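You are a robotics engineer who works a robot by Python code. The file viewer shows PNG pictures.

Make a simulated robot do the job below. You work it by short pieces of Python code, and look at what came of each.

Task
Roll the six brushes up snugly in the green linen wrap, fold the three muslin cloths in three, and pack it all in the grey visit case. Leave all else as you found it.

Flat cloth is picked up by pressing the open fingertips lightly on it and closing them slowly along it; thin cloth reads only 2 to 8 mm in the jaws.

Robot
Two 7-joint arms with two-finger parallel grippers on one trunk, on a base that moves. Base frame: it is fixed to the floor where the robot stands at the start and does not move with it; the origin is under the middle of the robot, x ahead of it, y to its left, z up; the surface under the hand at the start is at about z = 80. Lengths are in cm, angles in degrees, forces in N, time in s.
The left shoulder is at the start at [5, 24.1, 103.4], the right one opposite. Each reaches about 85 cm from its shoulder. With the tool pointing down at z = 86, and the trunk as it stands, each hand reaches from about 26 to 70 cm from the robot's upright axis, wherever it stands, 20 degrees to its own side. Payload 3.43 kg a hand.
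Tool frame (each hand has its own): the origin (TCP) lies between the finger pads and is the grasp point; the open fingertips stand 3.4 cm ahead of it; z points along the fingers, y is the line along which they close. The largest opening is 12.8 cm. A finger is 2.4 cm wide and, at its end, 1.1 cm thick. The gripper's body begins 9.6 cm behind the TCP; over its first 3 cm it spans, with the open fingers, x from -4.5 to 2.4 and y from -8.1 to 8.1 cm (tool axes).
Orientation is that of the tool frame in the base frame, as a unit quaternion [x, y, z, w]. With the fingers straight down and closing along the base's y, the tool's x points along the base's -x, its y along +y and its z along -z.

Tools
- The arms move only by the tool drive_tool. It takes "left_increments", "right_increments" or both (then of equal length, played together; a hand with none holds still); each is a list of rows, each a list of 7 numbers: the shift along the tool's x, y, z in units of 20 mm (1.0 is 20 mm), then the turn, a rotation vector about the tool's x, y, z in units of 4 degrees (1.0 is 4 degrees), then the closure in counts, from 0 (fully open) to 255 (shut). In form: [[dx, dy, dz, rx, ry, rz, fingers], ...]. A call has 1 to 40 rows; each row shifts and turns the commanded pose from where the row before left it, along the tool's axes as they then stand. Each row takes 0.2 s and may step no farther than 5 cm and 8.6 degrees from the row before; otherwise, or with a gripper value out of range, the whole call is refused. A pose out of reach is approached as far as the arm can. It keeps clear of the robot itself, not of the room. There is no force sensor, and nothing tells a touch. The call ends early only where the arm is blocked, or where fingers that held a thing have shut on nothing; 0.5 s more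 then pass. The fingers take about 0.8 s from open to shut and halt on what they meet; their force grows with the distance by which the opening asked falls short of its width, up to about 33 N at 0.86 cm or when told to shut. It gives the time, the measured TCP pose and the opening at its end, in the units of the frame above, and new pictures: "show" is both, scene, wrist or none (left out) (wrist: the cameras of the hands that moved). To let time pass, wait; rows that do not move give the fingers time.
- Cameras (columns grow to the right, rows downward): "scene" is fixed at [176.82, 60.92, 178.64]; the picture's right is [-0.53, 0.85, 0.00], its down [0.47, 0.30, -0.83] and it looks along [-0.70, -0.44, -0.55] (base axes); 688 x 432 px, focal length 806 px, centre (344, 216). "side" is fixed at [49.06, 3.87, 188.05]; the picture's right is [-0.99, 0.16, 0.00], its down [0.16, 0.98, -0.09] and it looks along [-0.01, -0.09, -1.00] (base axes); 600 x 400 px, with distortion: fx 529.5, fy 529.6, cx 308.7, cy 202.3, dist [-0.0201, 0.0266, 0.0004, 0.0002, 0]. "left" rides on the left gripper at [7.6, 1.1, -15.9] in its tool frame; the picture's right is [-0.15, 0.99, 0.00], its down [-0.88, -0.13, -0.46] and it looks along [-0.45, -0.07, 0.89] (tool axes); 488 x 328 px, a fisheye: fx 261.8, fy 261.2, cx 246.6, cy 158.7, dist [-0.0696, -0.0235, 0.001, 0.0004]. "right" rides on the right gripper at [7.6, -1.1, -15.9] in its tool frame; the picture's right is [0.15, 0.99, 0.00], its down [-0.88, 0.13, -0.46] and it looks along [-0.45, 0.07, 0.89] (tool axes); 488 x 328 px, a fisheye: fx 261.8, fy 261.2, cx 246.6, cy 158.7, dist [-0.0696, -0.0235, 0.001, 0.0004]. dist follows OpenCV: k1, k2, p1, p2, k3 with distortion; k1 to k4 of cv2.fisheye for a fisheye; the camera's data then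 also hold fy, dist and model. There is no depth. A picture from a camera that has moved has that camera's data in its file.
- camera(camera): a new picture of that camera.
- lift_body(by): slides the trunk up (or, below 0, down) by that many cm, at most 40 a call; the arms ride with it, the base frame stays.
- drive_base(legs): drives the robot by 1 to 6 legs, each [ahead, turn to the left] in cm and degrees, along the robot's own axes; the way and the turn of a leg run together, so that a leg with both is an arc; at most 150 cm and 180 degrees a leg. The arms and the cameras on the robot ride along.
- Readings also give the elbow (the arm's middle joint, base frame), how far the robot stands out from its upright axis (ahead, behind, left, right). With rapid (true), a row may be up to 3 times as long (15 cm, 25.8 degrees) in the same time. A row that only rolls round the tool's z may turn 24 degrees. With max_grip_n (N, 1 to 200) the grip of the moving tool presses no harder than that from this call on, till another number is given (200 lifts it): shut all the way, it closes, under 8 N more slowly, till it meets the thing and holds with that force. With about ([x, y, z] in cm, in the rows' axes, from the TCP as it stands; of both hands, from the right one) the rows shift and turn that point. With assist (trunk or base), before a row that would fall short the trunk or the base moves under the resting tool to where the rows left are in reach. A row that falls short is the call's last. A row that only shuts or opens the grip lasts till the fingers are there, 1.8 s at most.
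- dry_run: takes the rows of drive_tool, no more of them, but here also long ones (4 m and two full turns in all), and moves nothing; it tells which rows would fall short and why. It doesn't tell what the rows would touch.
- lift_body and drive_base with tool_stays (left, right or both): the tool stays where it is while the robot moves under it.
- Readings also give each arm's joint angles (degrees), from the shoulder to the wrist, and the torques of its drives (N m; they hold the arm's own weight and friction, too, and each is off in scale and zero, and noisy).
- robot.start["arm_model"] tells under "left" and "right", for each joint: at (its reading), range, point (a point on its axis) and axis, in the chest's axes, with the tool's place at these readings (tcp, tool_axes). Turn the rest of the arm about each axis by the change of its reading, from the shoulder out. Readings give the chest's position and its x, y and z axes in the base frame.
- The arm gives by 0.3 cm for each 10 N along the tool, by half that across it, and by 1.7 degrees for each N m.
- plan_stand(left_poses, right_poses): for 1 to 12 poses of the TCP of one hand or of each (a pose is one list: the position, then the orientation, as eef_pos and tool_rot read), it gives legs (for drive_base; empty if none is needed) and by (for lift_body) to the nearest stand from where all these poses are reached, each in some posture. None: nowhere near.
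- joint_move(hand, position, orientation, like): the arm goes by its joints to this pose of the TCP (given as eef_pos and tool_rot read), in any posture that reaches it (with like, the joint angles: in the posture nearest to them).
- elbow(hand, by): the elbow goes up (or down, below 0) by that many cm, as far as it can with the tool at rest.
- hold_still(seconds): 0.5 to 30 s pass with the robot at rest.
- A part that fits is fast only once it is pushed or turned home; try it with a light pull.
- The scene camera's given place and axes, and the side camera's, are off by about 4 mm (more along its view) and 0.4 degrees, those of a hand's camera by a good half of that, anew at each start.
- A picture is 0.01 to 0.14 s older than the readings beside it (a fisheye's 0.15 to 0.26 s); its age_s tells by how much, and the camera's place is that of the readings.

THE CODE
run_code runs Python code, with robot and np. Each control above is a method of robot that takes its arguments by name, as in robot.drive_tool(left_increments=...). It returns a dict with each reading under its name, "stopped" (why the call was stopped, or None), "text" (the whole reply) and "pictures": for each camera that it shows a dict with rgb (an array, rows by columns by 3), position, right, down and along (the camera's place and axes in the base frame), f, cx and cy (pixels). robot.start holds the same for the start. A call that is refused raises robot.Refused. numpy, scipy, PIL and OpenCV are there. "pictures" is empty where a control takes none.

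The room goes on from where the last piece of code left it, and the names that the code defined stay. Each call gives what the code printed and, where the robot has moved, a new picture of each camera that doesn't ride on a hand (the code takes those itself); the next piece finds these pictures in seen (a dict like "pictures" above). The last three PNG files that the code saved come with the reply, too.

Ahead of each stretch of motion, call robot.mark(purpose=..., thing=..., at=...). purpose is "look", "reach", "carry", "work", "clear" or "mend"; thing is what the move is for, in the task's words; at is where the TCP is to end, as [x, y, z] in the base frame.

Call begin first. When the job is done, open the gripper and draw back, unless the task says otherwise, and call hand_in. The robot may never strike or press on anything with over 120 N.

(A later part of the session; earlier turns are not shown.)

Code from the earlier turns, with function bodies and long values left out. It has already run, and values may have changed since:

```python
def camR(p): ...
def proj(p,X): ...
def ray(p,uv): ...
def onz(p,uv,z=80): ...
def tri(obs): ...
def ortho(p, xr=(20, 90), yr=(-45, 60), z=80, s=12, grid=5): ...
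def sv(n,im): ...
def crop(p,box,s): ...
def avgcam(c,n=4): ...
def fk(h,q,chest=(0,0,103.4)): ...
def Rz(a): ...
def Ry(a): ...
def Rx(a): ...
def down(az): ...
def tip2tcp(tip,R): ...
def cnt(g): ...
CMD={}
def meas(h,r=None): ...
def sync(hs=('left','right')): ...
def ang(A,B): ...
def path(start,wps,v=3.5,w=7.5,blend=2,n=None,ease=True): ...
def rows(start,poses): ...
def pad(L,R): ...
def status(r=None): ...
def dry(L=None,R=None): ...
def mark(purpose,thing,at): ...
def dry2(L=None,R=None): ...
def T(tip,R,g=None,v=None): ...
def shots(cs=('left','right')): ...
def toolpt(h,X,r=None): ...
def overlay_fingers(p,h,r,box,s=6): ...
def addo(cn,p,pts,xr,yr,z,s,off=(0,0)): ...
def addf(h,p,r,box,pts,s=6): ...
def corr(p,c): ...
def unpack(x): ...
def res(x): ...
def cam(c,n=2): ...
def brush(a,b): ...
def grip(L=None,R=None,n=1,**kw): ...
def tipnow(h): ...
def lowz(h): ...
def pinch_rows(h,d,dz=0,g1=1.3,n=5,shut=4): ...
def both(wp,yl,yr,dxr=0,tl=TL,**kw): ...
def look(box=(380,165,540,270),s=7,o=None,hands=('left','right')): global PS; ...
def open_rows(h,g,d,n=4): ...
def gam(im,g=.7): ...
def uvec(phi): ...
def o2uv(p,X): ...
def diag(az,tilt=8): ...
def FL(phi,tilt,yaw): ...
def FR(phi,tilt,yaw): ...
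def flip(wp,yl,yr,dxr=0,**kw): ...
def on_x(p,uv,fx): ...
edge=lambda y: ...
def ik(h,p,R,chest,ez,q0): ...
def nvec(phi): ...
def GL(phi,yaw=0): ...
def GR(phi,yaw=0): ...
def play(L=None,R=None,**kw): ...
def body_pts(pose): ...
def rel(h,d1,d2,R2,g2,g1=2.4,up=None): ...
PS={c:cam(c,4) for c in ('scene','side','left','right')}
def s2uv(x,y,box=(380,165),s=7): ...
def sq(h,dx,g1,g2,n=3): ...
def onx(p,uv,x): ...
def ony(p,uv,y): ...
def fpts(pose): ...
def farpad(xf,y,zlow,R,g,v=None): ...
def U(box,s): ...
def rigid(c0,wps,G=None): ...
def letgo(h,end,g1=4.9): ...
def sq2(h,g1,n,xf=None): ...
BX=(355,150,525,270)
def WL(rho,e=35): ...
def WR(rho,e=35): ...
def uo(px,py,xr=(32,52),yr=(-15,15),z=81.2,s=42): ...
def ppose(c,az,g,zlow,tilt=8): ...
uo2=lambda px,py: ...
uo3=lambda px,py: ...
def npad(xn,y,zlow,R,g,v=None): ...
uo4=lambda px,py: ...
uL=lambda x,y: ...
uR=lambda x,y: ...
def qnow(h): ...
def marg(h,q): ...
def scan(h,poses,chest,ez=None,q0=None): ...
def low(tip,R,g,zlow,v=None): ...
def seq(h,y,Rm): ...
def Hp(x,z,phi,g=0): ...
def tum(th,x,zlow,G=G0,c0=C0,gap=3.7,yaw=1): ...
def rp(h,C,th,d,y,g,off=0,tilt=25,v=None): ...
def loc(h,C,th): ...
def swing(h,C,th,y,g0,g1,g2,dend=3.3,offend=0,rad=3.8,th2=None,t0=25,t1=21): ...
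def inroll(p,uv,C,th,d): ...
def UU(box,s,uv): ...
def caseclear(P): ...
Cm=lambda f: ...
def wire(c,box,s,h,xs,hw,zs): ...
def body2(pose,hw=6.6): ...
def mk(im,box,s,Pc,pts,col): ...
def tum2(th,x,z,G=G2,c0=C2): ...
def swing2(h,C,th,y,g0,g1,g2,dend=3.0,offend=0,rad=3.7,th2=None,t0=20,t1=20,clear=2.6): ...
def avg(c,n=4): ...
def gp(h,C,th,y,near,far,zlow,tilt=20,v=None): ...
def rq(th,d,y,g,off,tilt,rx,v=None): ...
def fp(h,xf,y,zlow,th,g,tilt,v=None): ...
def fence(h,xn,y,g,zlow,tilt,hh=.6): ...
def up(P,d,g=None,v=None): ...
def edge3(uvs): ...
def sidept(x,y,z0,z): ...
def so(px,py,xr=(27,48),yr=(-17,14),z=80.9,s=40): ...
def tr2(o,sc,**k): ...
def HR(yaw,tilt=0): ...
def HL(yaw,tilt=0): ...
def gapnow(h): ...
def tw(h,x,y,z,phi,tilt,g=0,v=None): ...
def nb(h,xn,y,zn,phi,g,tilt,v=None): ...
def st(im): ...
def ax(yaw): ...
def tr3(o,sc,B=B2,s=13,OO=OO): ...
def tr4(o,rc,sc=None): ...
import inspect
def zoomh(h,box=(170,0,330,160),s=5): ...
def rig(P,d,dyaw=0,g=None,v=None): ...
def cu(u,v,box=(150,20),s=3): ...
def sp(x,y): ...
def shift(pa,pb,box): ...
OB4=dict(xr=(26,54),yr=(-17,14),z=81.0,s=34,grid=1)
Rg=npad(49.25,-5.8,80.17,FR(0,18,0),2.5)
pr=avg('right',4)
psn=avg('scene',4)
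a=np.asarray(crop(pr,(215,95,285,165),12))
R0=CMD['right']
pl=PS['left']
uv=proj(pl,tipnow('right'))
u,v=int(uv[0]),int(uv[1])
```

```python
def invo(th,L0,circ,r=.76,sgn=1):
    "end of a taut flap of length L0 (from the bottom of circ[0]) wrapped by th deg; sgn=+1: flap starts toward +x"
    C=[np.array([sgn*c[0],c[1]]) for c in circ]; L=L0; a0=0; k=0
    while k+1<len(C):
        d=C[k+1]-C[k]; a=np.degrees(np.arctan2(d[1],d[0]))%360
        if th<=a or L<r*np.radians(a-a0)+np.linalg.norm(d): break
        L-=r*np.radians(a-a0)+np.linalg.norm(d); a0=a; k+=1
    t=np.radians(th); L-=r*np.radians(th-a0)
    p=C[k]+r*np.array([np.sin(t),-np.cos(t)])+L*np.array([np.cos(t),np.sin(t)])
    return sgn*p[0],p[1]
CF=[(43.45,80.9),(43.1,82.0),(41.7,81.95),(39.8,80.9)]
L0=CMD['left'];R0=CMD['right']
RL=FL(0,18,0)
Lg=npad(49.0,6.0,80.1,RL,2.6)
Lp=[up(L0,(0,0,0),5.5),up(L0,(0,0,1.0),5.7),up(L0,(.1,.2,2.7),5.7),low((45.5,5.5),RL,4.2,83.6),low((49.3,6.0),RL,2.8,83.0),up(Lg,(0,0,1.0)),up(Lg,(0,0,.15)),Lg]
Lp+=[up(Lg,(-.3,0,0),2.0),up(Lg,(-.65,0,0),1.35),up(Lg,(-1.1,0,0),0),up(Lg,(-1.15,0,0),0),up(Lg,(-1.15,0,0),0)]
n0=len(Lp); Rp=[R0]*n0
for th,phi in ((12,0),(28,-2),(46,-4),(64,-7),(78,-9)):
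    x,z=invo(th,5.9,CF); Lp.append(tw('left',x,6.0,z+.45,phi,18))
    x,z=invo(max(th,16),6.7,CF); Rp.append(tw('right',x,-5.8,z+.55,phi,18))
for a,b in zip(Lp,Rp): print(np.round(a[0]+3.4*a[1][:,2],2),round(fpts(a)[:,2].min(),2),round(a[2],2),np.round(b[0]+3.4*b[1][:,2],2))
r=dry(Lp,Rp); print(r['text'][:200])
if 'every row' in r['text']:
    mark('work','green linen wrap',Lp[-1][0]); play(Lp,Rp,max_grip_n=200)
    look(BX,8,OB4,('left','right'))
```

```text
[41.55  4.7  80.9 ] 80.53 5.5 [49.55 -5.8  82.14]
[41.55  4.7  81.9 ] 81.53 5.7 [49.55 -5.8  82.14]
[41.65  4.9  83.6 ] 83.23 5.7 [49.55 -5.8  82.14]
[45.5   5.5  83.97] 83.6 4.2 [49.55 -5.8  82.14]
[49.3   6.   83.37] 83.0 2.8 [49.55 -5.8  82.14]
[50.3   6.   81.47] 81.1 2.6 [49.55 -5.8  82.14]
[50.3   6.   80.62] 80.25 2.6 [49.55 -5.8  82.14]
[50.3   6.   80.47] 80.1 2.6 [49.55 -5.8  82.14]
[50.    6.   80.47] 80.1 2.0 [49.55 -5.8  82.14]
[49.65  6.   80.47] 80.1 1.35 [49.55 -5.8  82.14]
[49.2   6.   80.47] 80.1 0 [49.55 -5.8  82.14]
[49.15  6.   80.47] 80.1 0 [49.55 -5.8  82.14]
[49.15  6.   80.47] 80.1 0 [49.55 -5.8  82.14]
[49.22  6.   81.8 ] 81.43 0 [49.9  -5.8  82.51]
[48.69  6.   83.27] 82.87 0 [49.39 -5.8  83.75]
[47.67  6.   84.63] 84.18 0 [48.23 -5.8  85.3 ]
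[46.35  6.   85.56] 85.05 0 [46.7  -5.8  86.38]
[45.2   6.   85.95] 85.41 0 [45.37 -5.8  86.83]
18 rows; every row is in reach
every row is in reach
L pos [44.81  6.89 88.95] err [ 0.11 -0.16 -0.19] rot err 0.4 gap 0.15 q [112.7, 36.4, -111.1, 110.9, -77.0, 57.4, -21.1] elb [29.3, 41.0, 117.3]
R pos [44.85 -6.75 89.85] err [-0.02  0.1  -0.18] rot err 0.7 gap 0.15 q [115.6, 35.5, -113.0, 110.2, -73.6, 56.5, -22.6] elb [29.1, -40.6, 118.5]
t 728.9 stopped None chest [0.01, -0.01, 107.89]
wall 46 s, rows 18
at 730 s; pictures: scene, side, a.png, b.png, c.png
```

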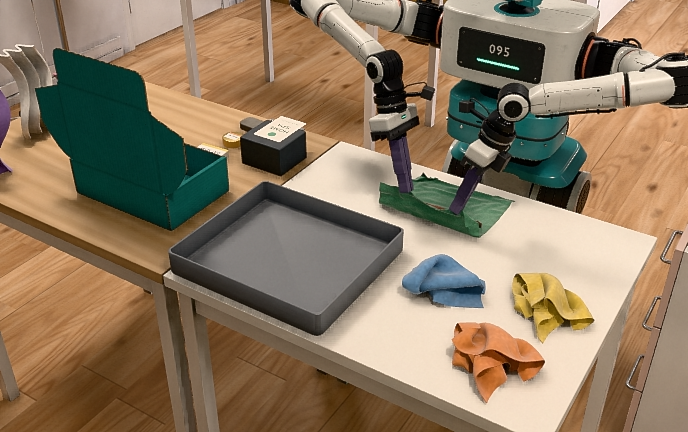

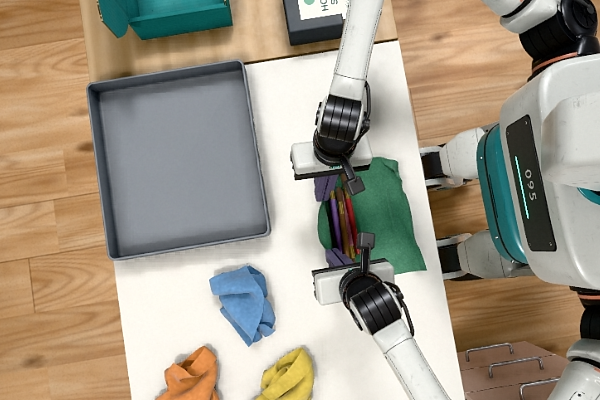

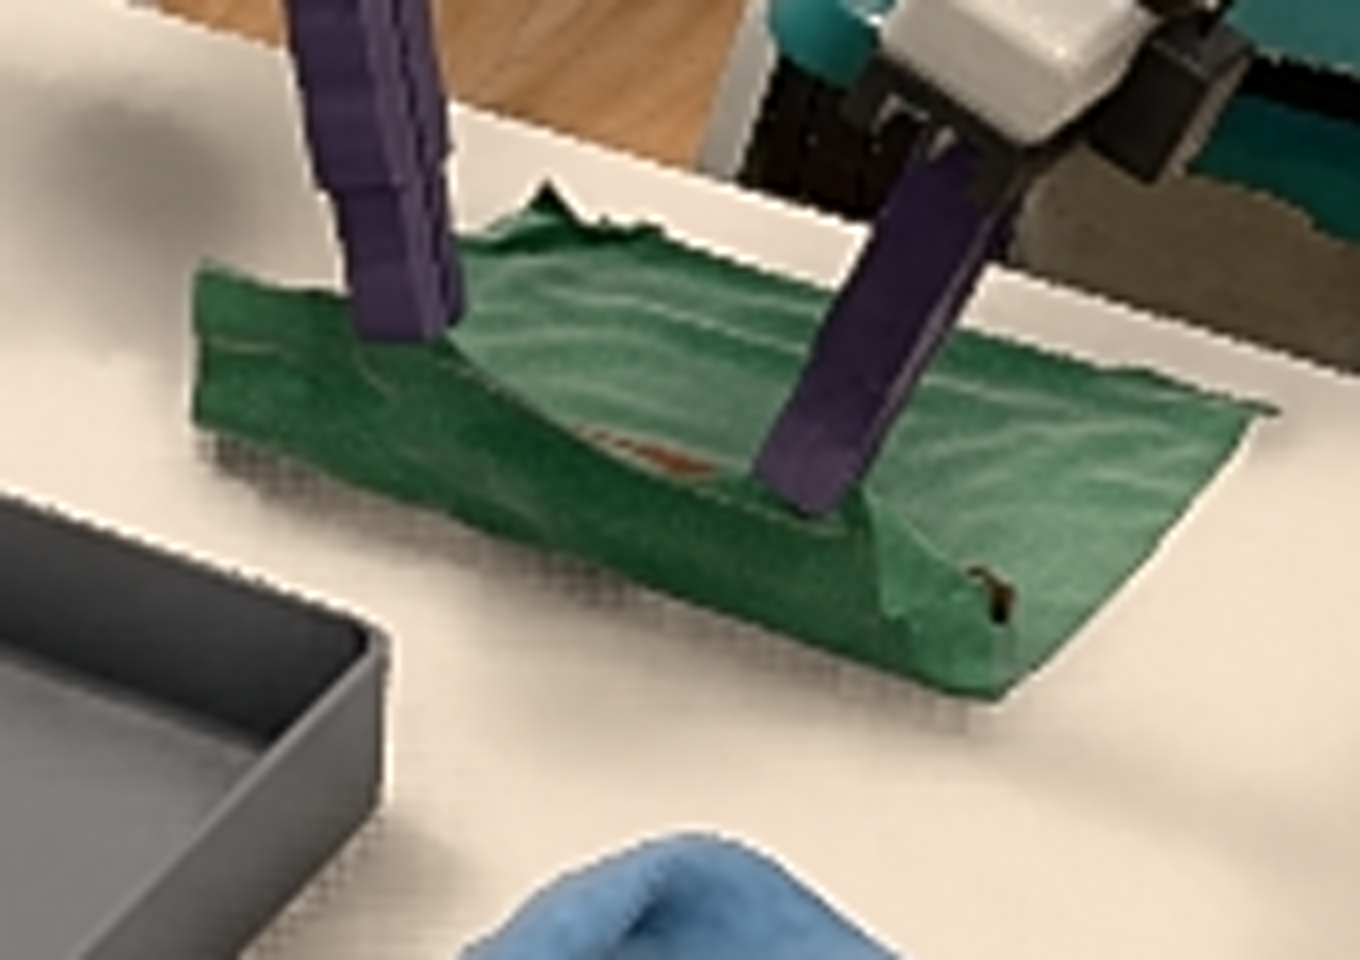

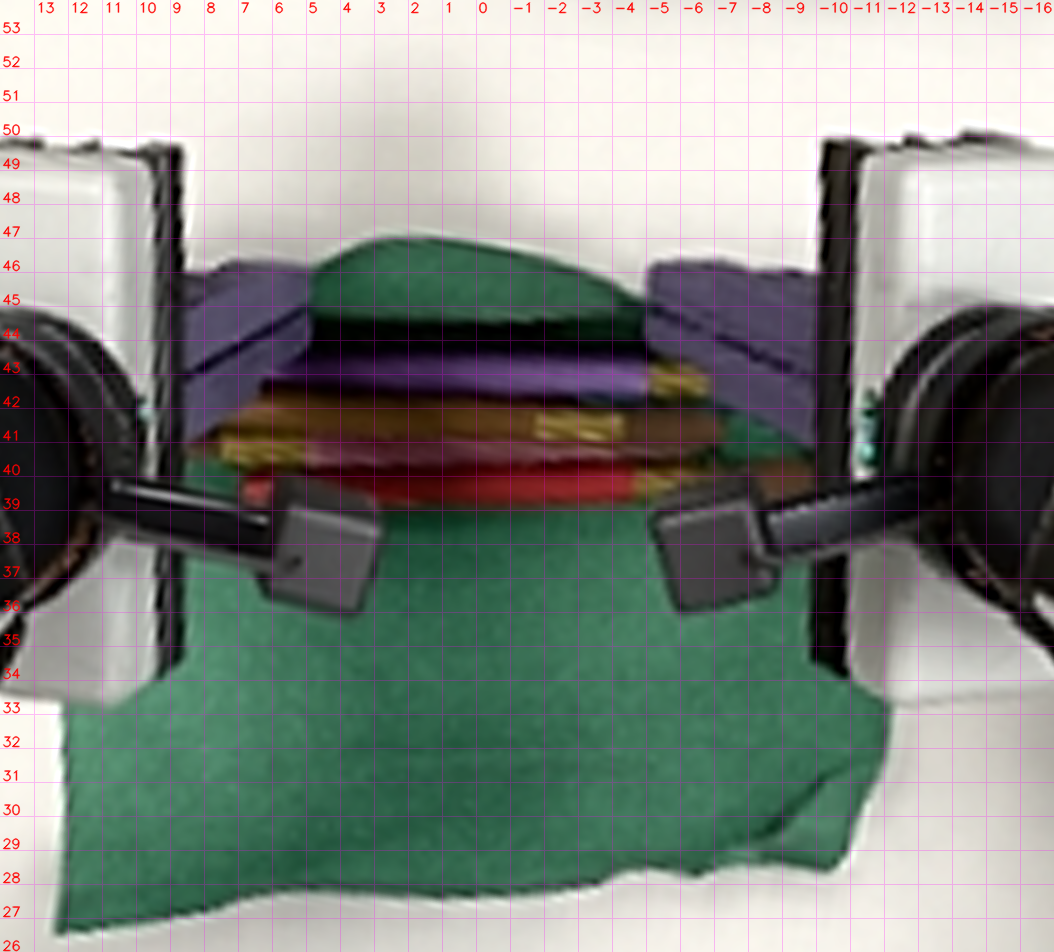

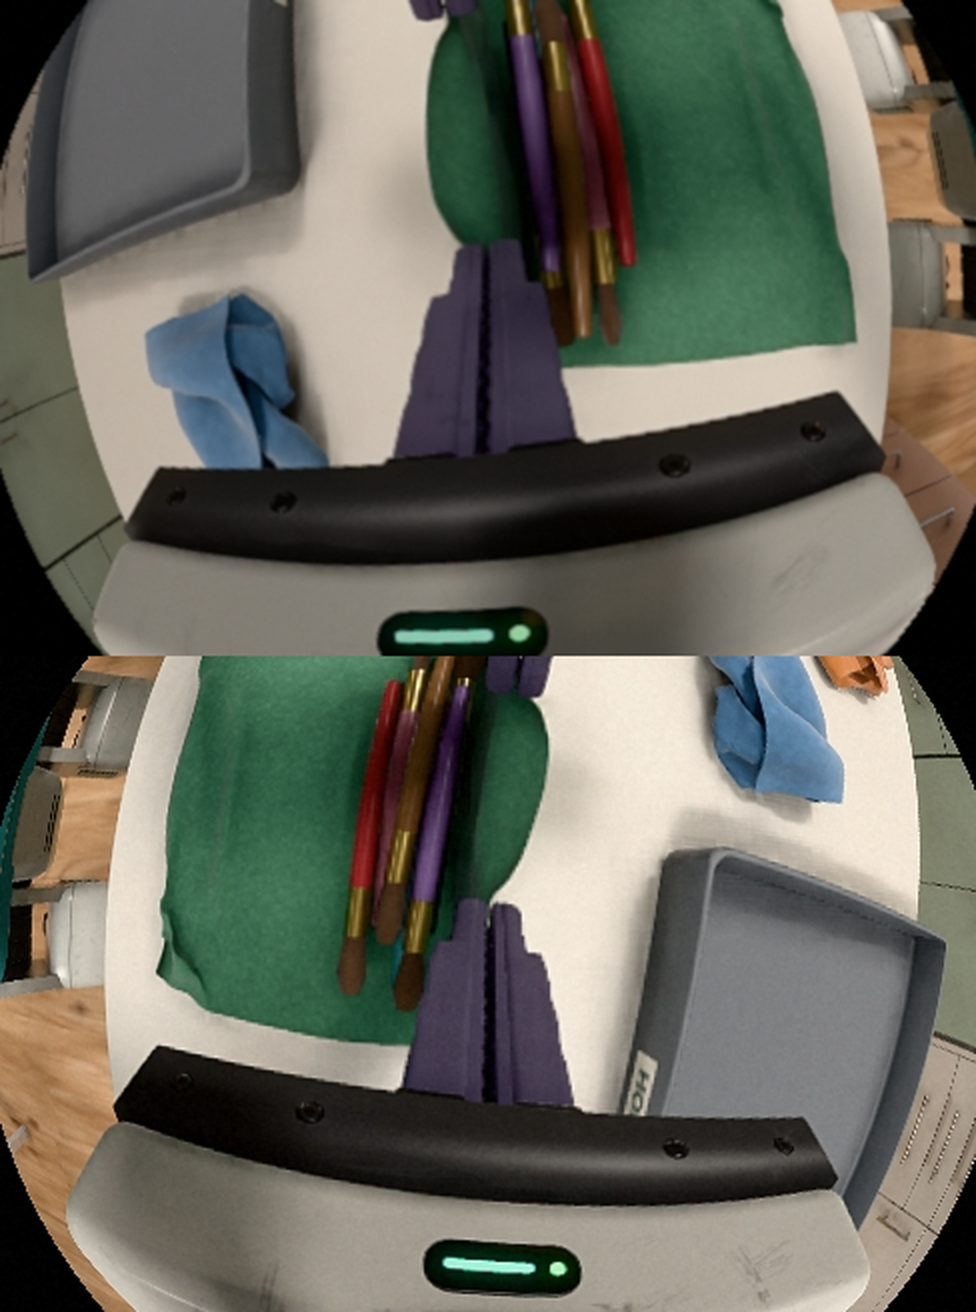

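```python
psn=avg('scene',4); pl=avg('left',4); pr=avg('right',4)
for uv in ((200,265),(200,330),(194,380),(197,425)): print('R end',np.round(ony(psn,UU(BX,8,uv),-12.3),2))
for uv in ((300,465),(450,517),(600,578),(750,630),(900,680),(990,700)): print('fold',np.round(onz(psn,UU(BX,8,uv),80.45),2))
for uv in ((1015,650),(1012,600),(975,570),(920,545),(868,485)): print('L end',np.round(ony(psn,UU(BX,8,uv),11.6),2))
sv('a.png',np.hstack([gam(np.asarray(crop(pl,(200,0,330,190),4.5)),.6),gam(np.asarray(crop(pr,(160,0,290,190),4.5)),.6)]))
sv('b.png',gam(np.asarray(crop(psn,(370,170,495,245),10)),.7))
```

```text
R end [ 45.05 -12.3   86.38]
R end [ 44.93 -12.3   84.22]
R end [ 45.18 -12.3   82.71]
R end [ 44.93 -12.3   81.09]
fold [44.31 -9.33 80.45]
fold [44.39 -4.56 80.45]
fold [44.87  0.29 80.45]
fold [44.94  4.82 80.45]
fold [44.93  9.21 80.45]
fold [44.5  11.61 80.45]
L end [43.05 11.6  81.2 ]
L end [43.72 11.6  83.19]
L end [46.67 11.6  85.83]
L end [50.68 11.6  88.88]
L end [54.52 11.6  92.81]
at 735 s; pictures: a.png, b.png
```

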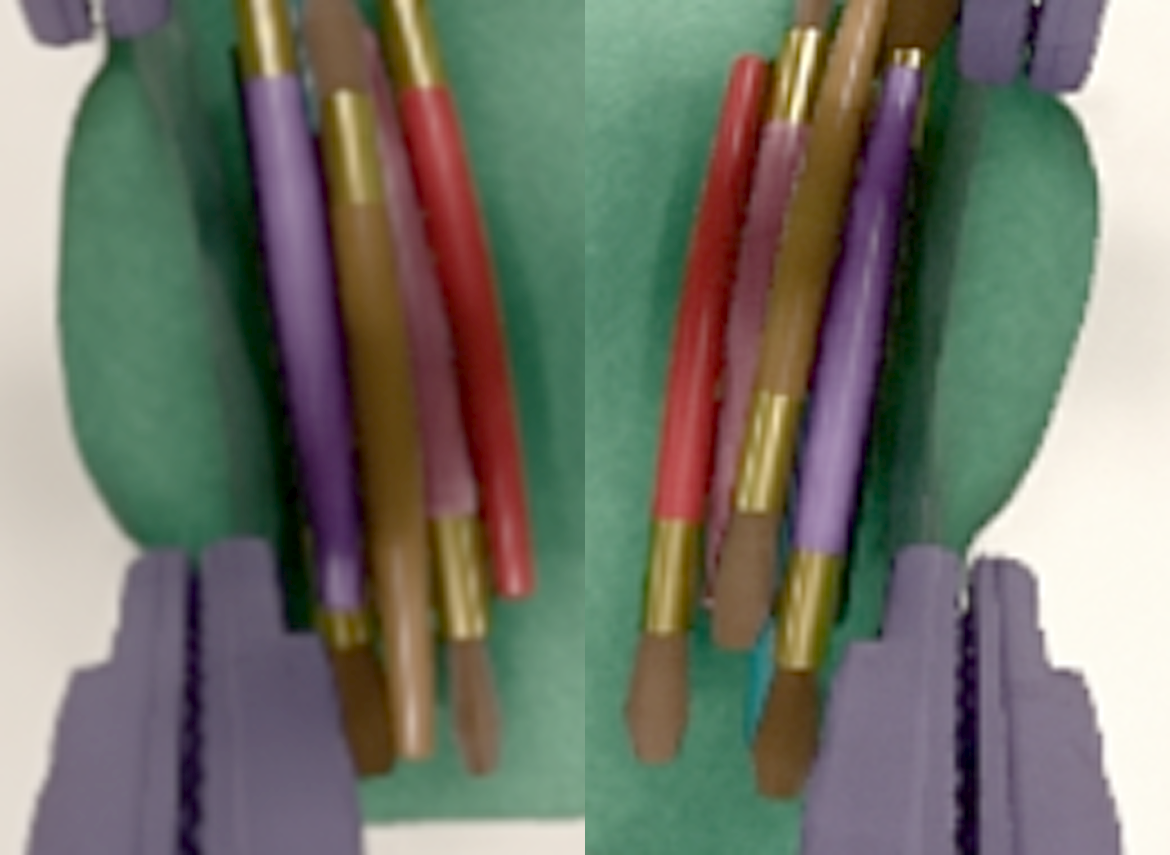

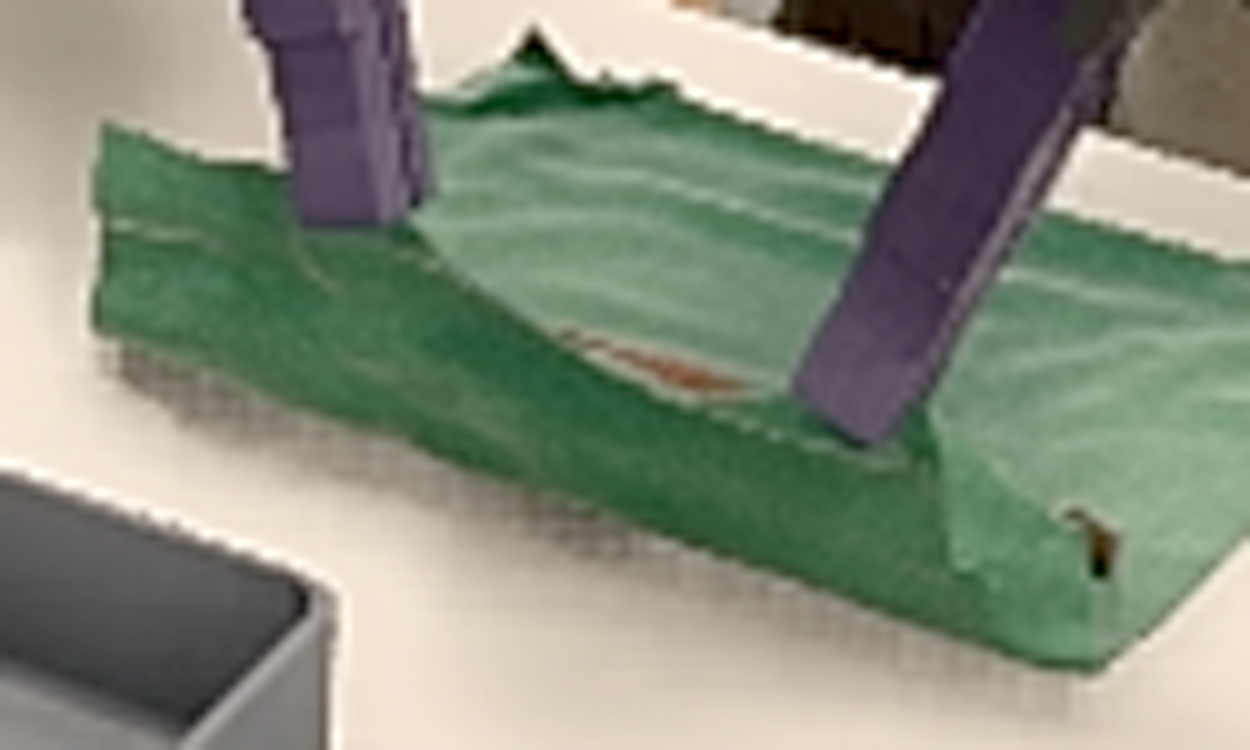

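```python
Lp=[];Rp=[]
for th,phi,l,s in ((88,-11,6.15,.1),(100,-13,6.35,.2),(114,-15,6.45,.3),(130,-18,6.5,.3),(146,-20,6.5,.3),(160,-21,6.5,.3),(170,-22,6.5,.3),(176,-22,6.5,.3)):
    x,z=invo(th,l,CF); Lp.append(tw('left',x,6.0+s,z+.55,phi,18))
    x,z=invo(th,6.72,CF); Rp.append(tw('right',x,-5.8-s,z+.55,phi,18))
for a,b in zip(Lp,Rp): print(np.round(a[0]+3.4*a[1][:,2],2),round(fpts(a)[:,2].min(),2),np.round(b[0]+3.4*b[1][:,2],2))
r=dry(Lp,Rp); print(r['text'][:200])
if 'every row' in r['text']:
    mark('work','green linen wrap',Lp[-1][0]); play(Lp,Rp)
    look(BX,8,OB4,('left','right'))
```

```text
[44.38  6.1  86.4 ] 85.83 [44.4  -5.9  86.97]
[43.33  6.2  86.53] 85.92 [43.26 -6.   86.89]
[42.26  6.3  86.32] 85.67 [42.15 -6.1  86.56]
[41.35  6.3  85.81] 85.12 [41.21 -6.1  85.98]
[40.7   6.3  85.09] 84.36 [40.52 -6.1  85.21]
[40.33  6.3  84.37] 83.63 [40.12 -6.1  84.44]
[40.19  6.3  83.84] 83.08 [39.97 -6.1  83.87]
[40.15  6.3  83.52] 82.76 [39.93 -6.1  83.53]
8 rows; every row is in reach
every row is in reach
L pos [39.05  7.2  86.32] err [ 0.11 -0.15 -0.2 ] rot err 0.3 gap 0.15 q [115.5, 39.4, -118.0, 134.0, -108.8, 52.1, 7.9] elb [28.0, 42.4, 117.8]
R pos [38.67 -6.97 86.4 ] err [-0.05  0.18 -0.13] rot err 0.8 gap 0.15 q [118.9, 37.7, -121.1, 134.3, -107.9, 49.2, 9.5] elb [27.9, -41.7, 119.3]
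t 740.2 stopped None chest [-0.0, -0.0, 107.88]
wall 35 s, rows 8
at 740 s; pictures: scene, side, a.png, b.png, c.png
```

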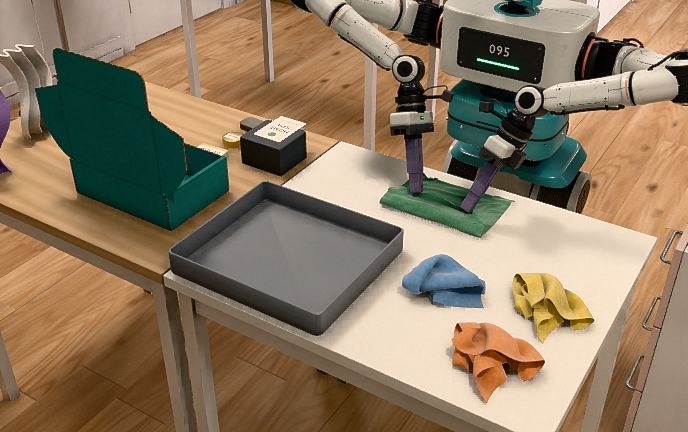

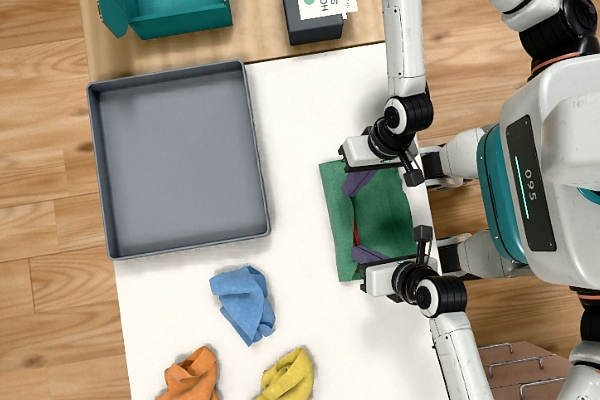

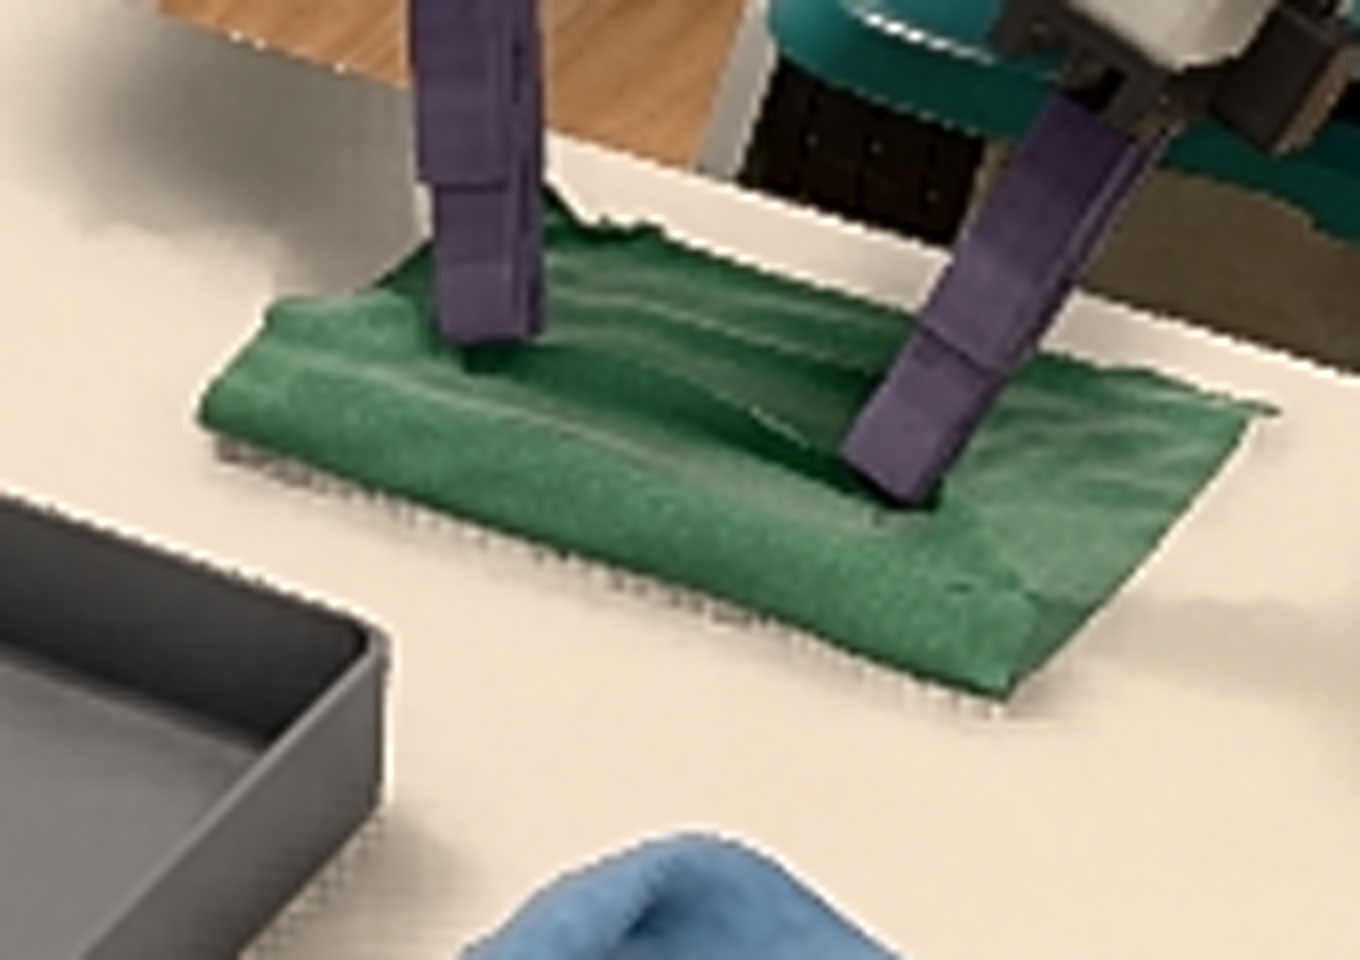

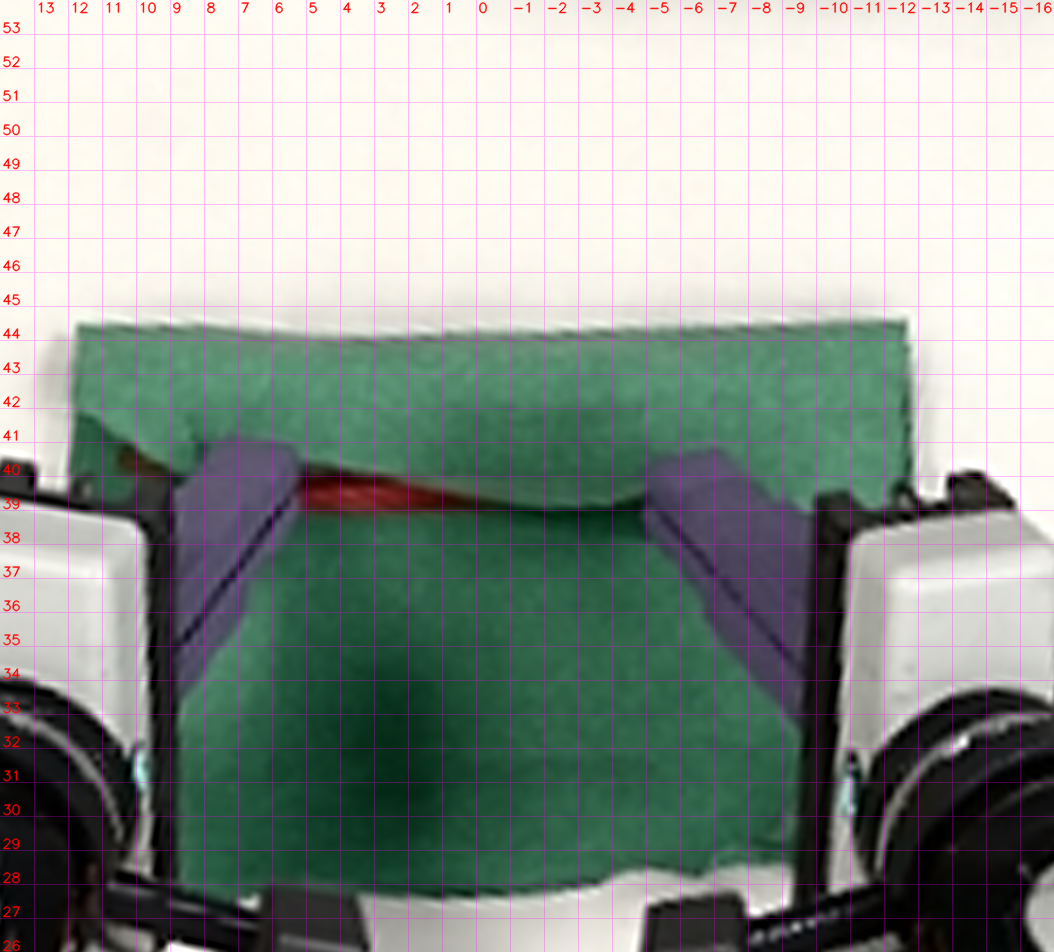

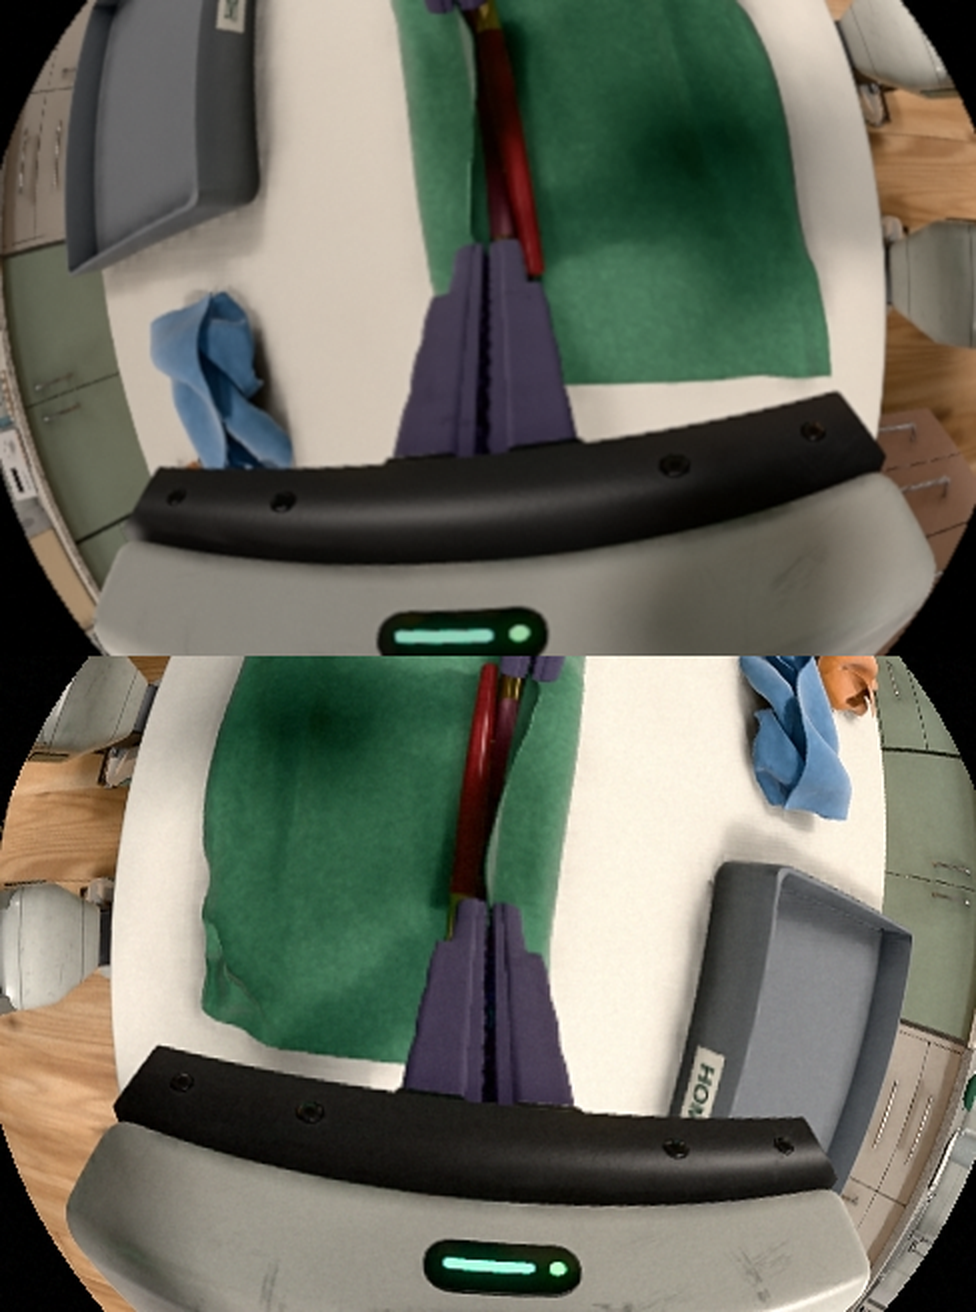

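```python
R0=CMD['right']
a=Ry(-22)@[1,0,0]; print(a)
Rg=farpad(29.8,-5.8,80.0,FR(0,18,0),2.6)
Rp=[up(R0,-a*.3,1.4),up(R0,-a*.65,1.4),up(R0,-a*.65+[-.4,0,0],1.4)]
Rp+=path(Rp[-1],[low((36.5,-6.1),FR(-16,18,0),2.0,82.6,v=1.5),low((30,-5.9),FR(-2,18,0),2.6,82.4,v=2.5),up(Rg,(0,0,1.0),v=1.5)],blend=1.2)
r=dry(None,Rp); print(r['text'][:200])
if 'every row' in r['text']:
    mark('reach','green linen wrap',Rp[-1][0]); play(None,Rp)
    look(BX,8,OB4,('left','right'))
```

```text
[0.92718385 0.         0.37460659]
10 rows; every row is in reach
every row is in reach
L pos [39.07  7.21 86.33] err [ 0.13 -0.14 -0.19] rot err 0.4 gap 0.15 q [115.5, 39.4, -117.9, 134.0, -108.7, 52.2, 7.9] elb [28.0, 42.4, 117.8]
R pos [28.43 -6.74 84.57] err [-0.07  0.11 -0.03] rot err 0.6 gap 2.44 q [117.3, 37.9, -119.5, 137.9, -84.4, 48.4, 3.7] elb [28.1, -41.8, 118.7]
t 742.6 stopped None chest [-0.0, -0.0, 107.88]
wall 27 s, rows 10
at 743 s; pictures: scene, side, a.png, b.png, c.png
```

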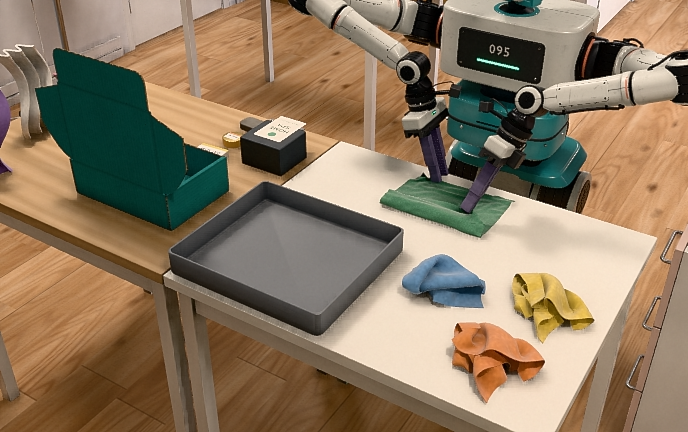

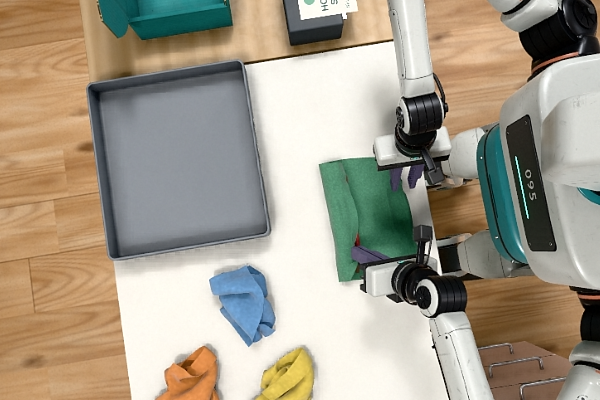

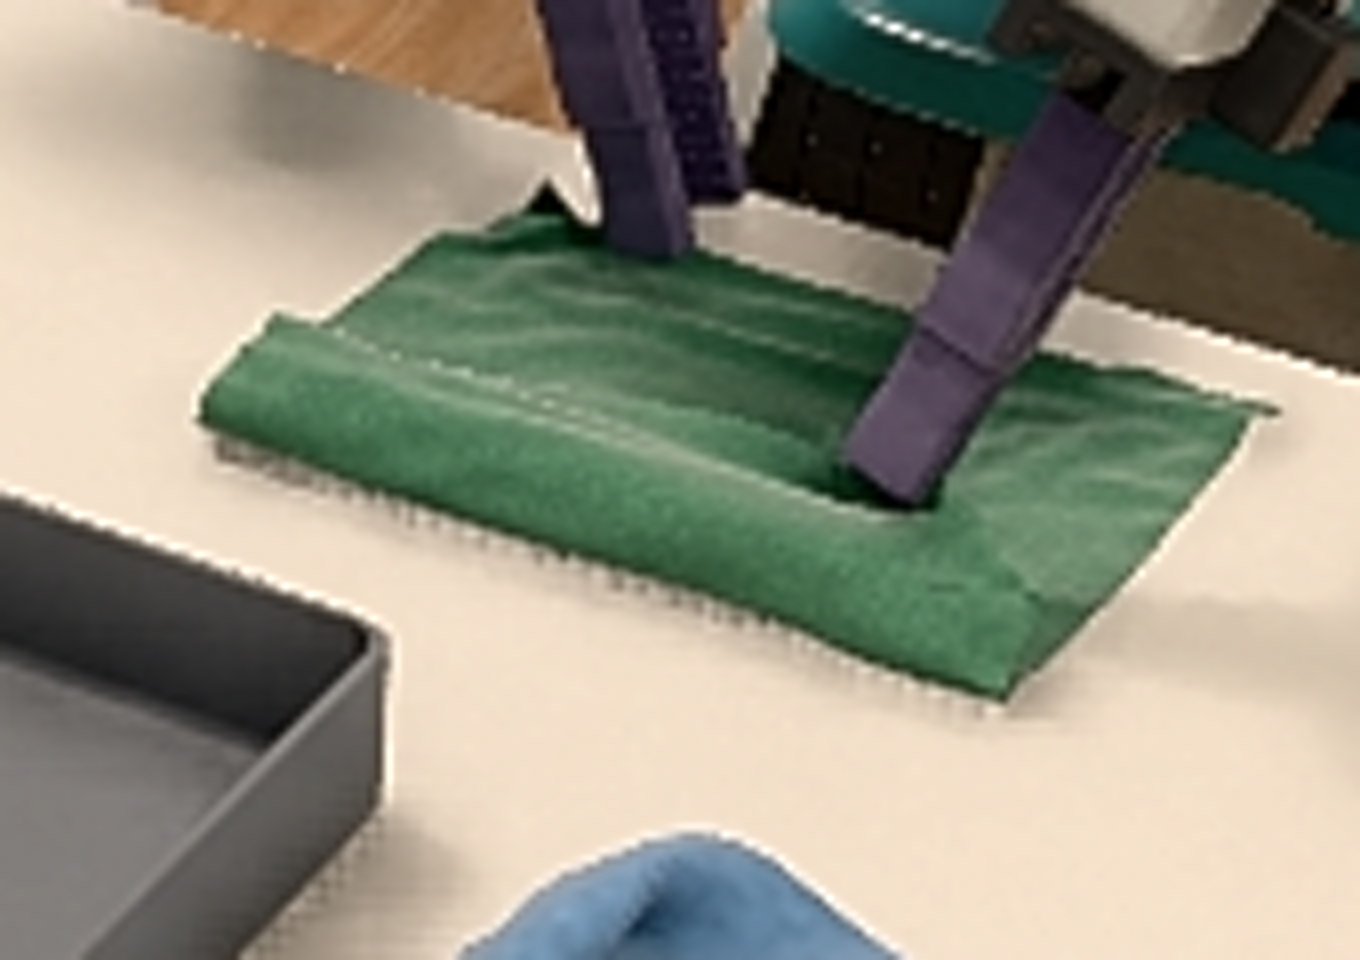

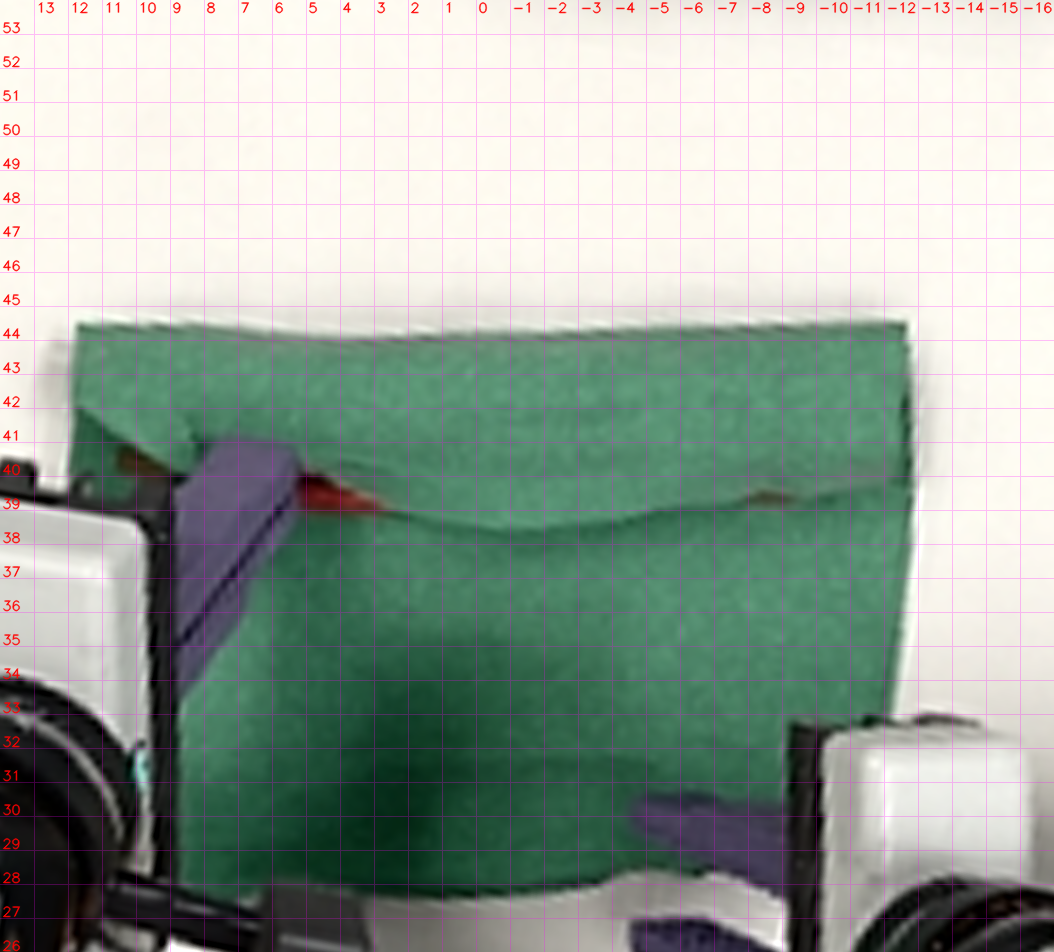

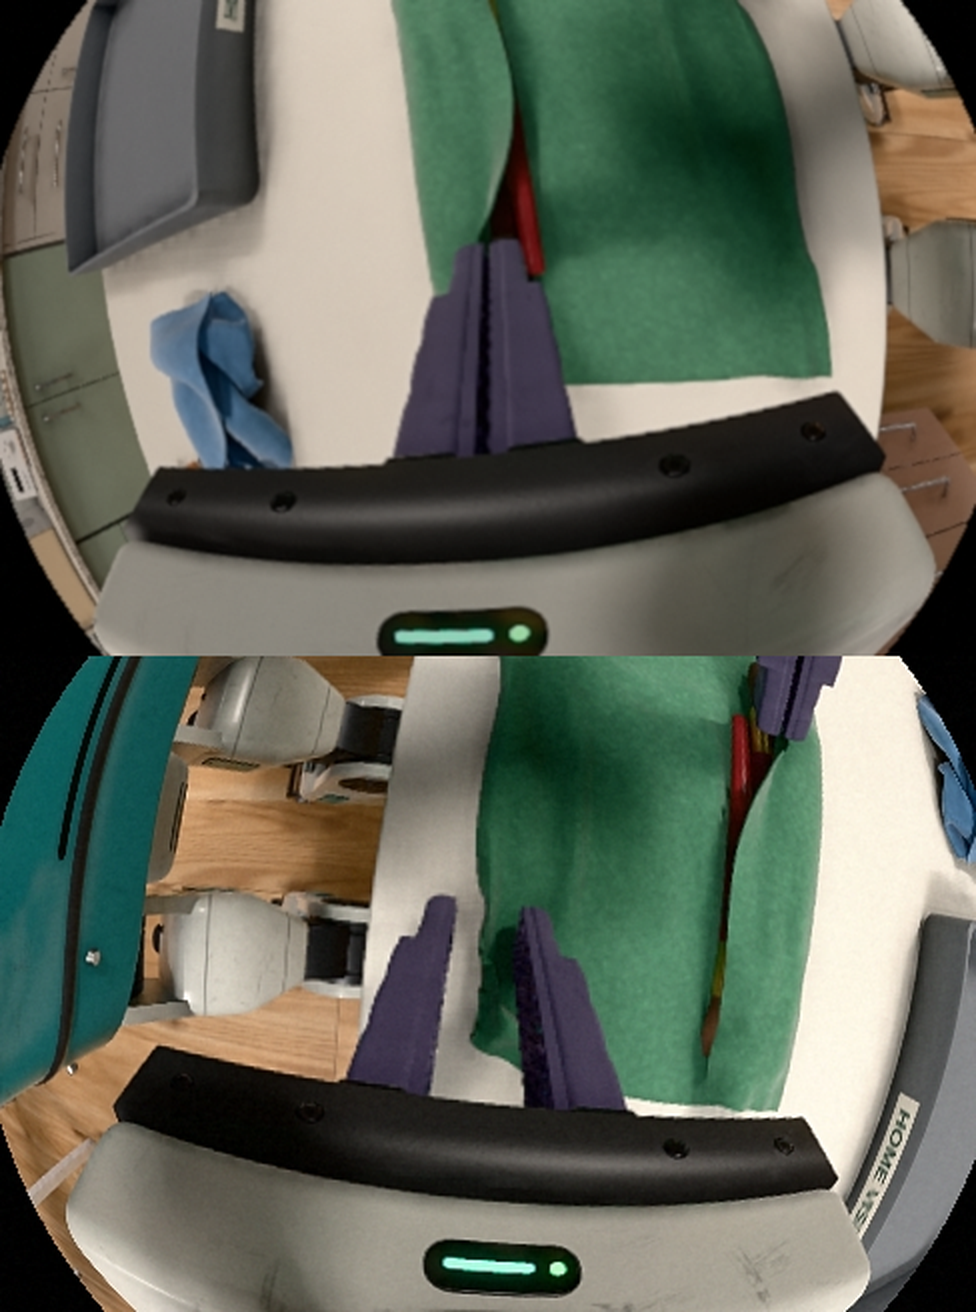

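```python
Rg=farpad(29.8,-5.8,80.0,FR(0,18,0),2.6)
play(None,[up(Rg,(0,0,.35)),Rg])
play(None,pinch_rows('right',(1.1,0,0),n=3,shut=2))
L0=CMD['left']; a=Ry(-22)@[1,0,0]
Lg=farpad(29.2,6.2,80.05,FL(0,18,0),2.6)
Lp=[up(L0,-a*.3,1.4),up(L0,-a*.65,1.4),up(L0,-a*.65+[-.5,0,0],1.4)]
Lp+=path(Lp[-1],[low((36.5,6.3),FL(-16,18,0),2.0,82.5,v=1.5),low((29.8,6.2),FL(-2,18,0),2.6,82.4,v=2.5),up(Lg,(0,0,1.0),v=1.5)],blend=1.2)
r=dry(Lp,None); print(r['text'][:200])
if 'every row' in r['text']:
    mark('reach','green linen wrap',Lp[-1][0]); play(Lp,None)
    look(BX,8,OB4,('left','right'))
```

```text
L pos [39.05  7.21 86.34] err [ 0.11 -0.14 -0.18] rot err 0.4 gap 0.15 q [115.5, 39.4, -117.9, 134.0, -108.8, 52.2, 7.9] elb [28.0, 42.4, 117.8]
R pos [28.4  -6.76 83.69] err [-0.1   0.09  0.09] rot err 0.4 gap 2.44 q [116.1, 37.5, -120.5, 137.9, -86.9, 47.7, 4.8] elb [28.5, -41.59, 118.3]
t 743.2 stopped None chest [-0.02, -0.0, 107.89]
wall 7 s, rows 2
L pos [39.05  7.21 86.33] err [ 0.11 -0.14 -0.19] rot err 0.4 gap 0.15 q [115.5, 39.4, -117.9, 134.0, -108.8, 52.2, 7.9] elb [28.0, 42.4, 117.8]
R pos [29.44 -6.71 83.69] err [-0.16  0.14  0.09] rot err 0.5 gap 0.19 q [115.6, 37.5, -120.1, 135.8, -85.4, 48.2, 2.3] elb [28.6, -41.6, 118.1]
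t 744.8 stopped None chest [-0.02, -0.0, 107.88]
wall 18 s, rows 7
10 rows; every row is in reach
every row is in reach
L pos [27.97  7.1  84.55] err [ 0.07 -0.15 -0.1 ] rot err 0.4 gap 2.54 q [113.7, 39.9, -115.5, 139.2, -86.8, 52.5, 5.4] elb [28.2, 42.6, 117.1]
R pos [29.44 -6.7  83.69] err [-0.16  0.15  0.09] rot err 0.4 gap 0.19 q [115.7, 37.5, -120.1, 135.8, -85.3, 48.2, 2.2] elb [28.6, -41.6, 118.0]
t 747.2 stopped None chest [-0.02, 0.0, 107.82]
wall 26 s, rows 10
at 747 s; pictures: scene, side, a.png, b.png, c.png
```

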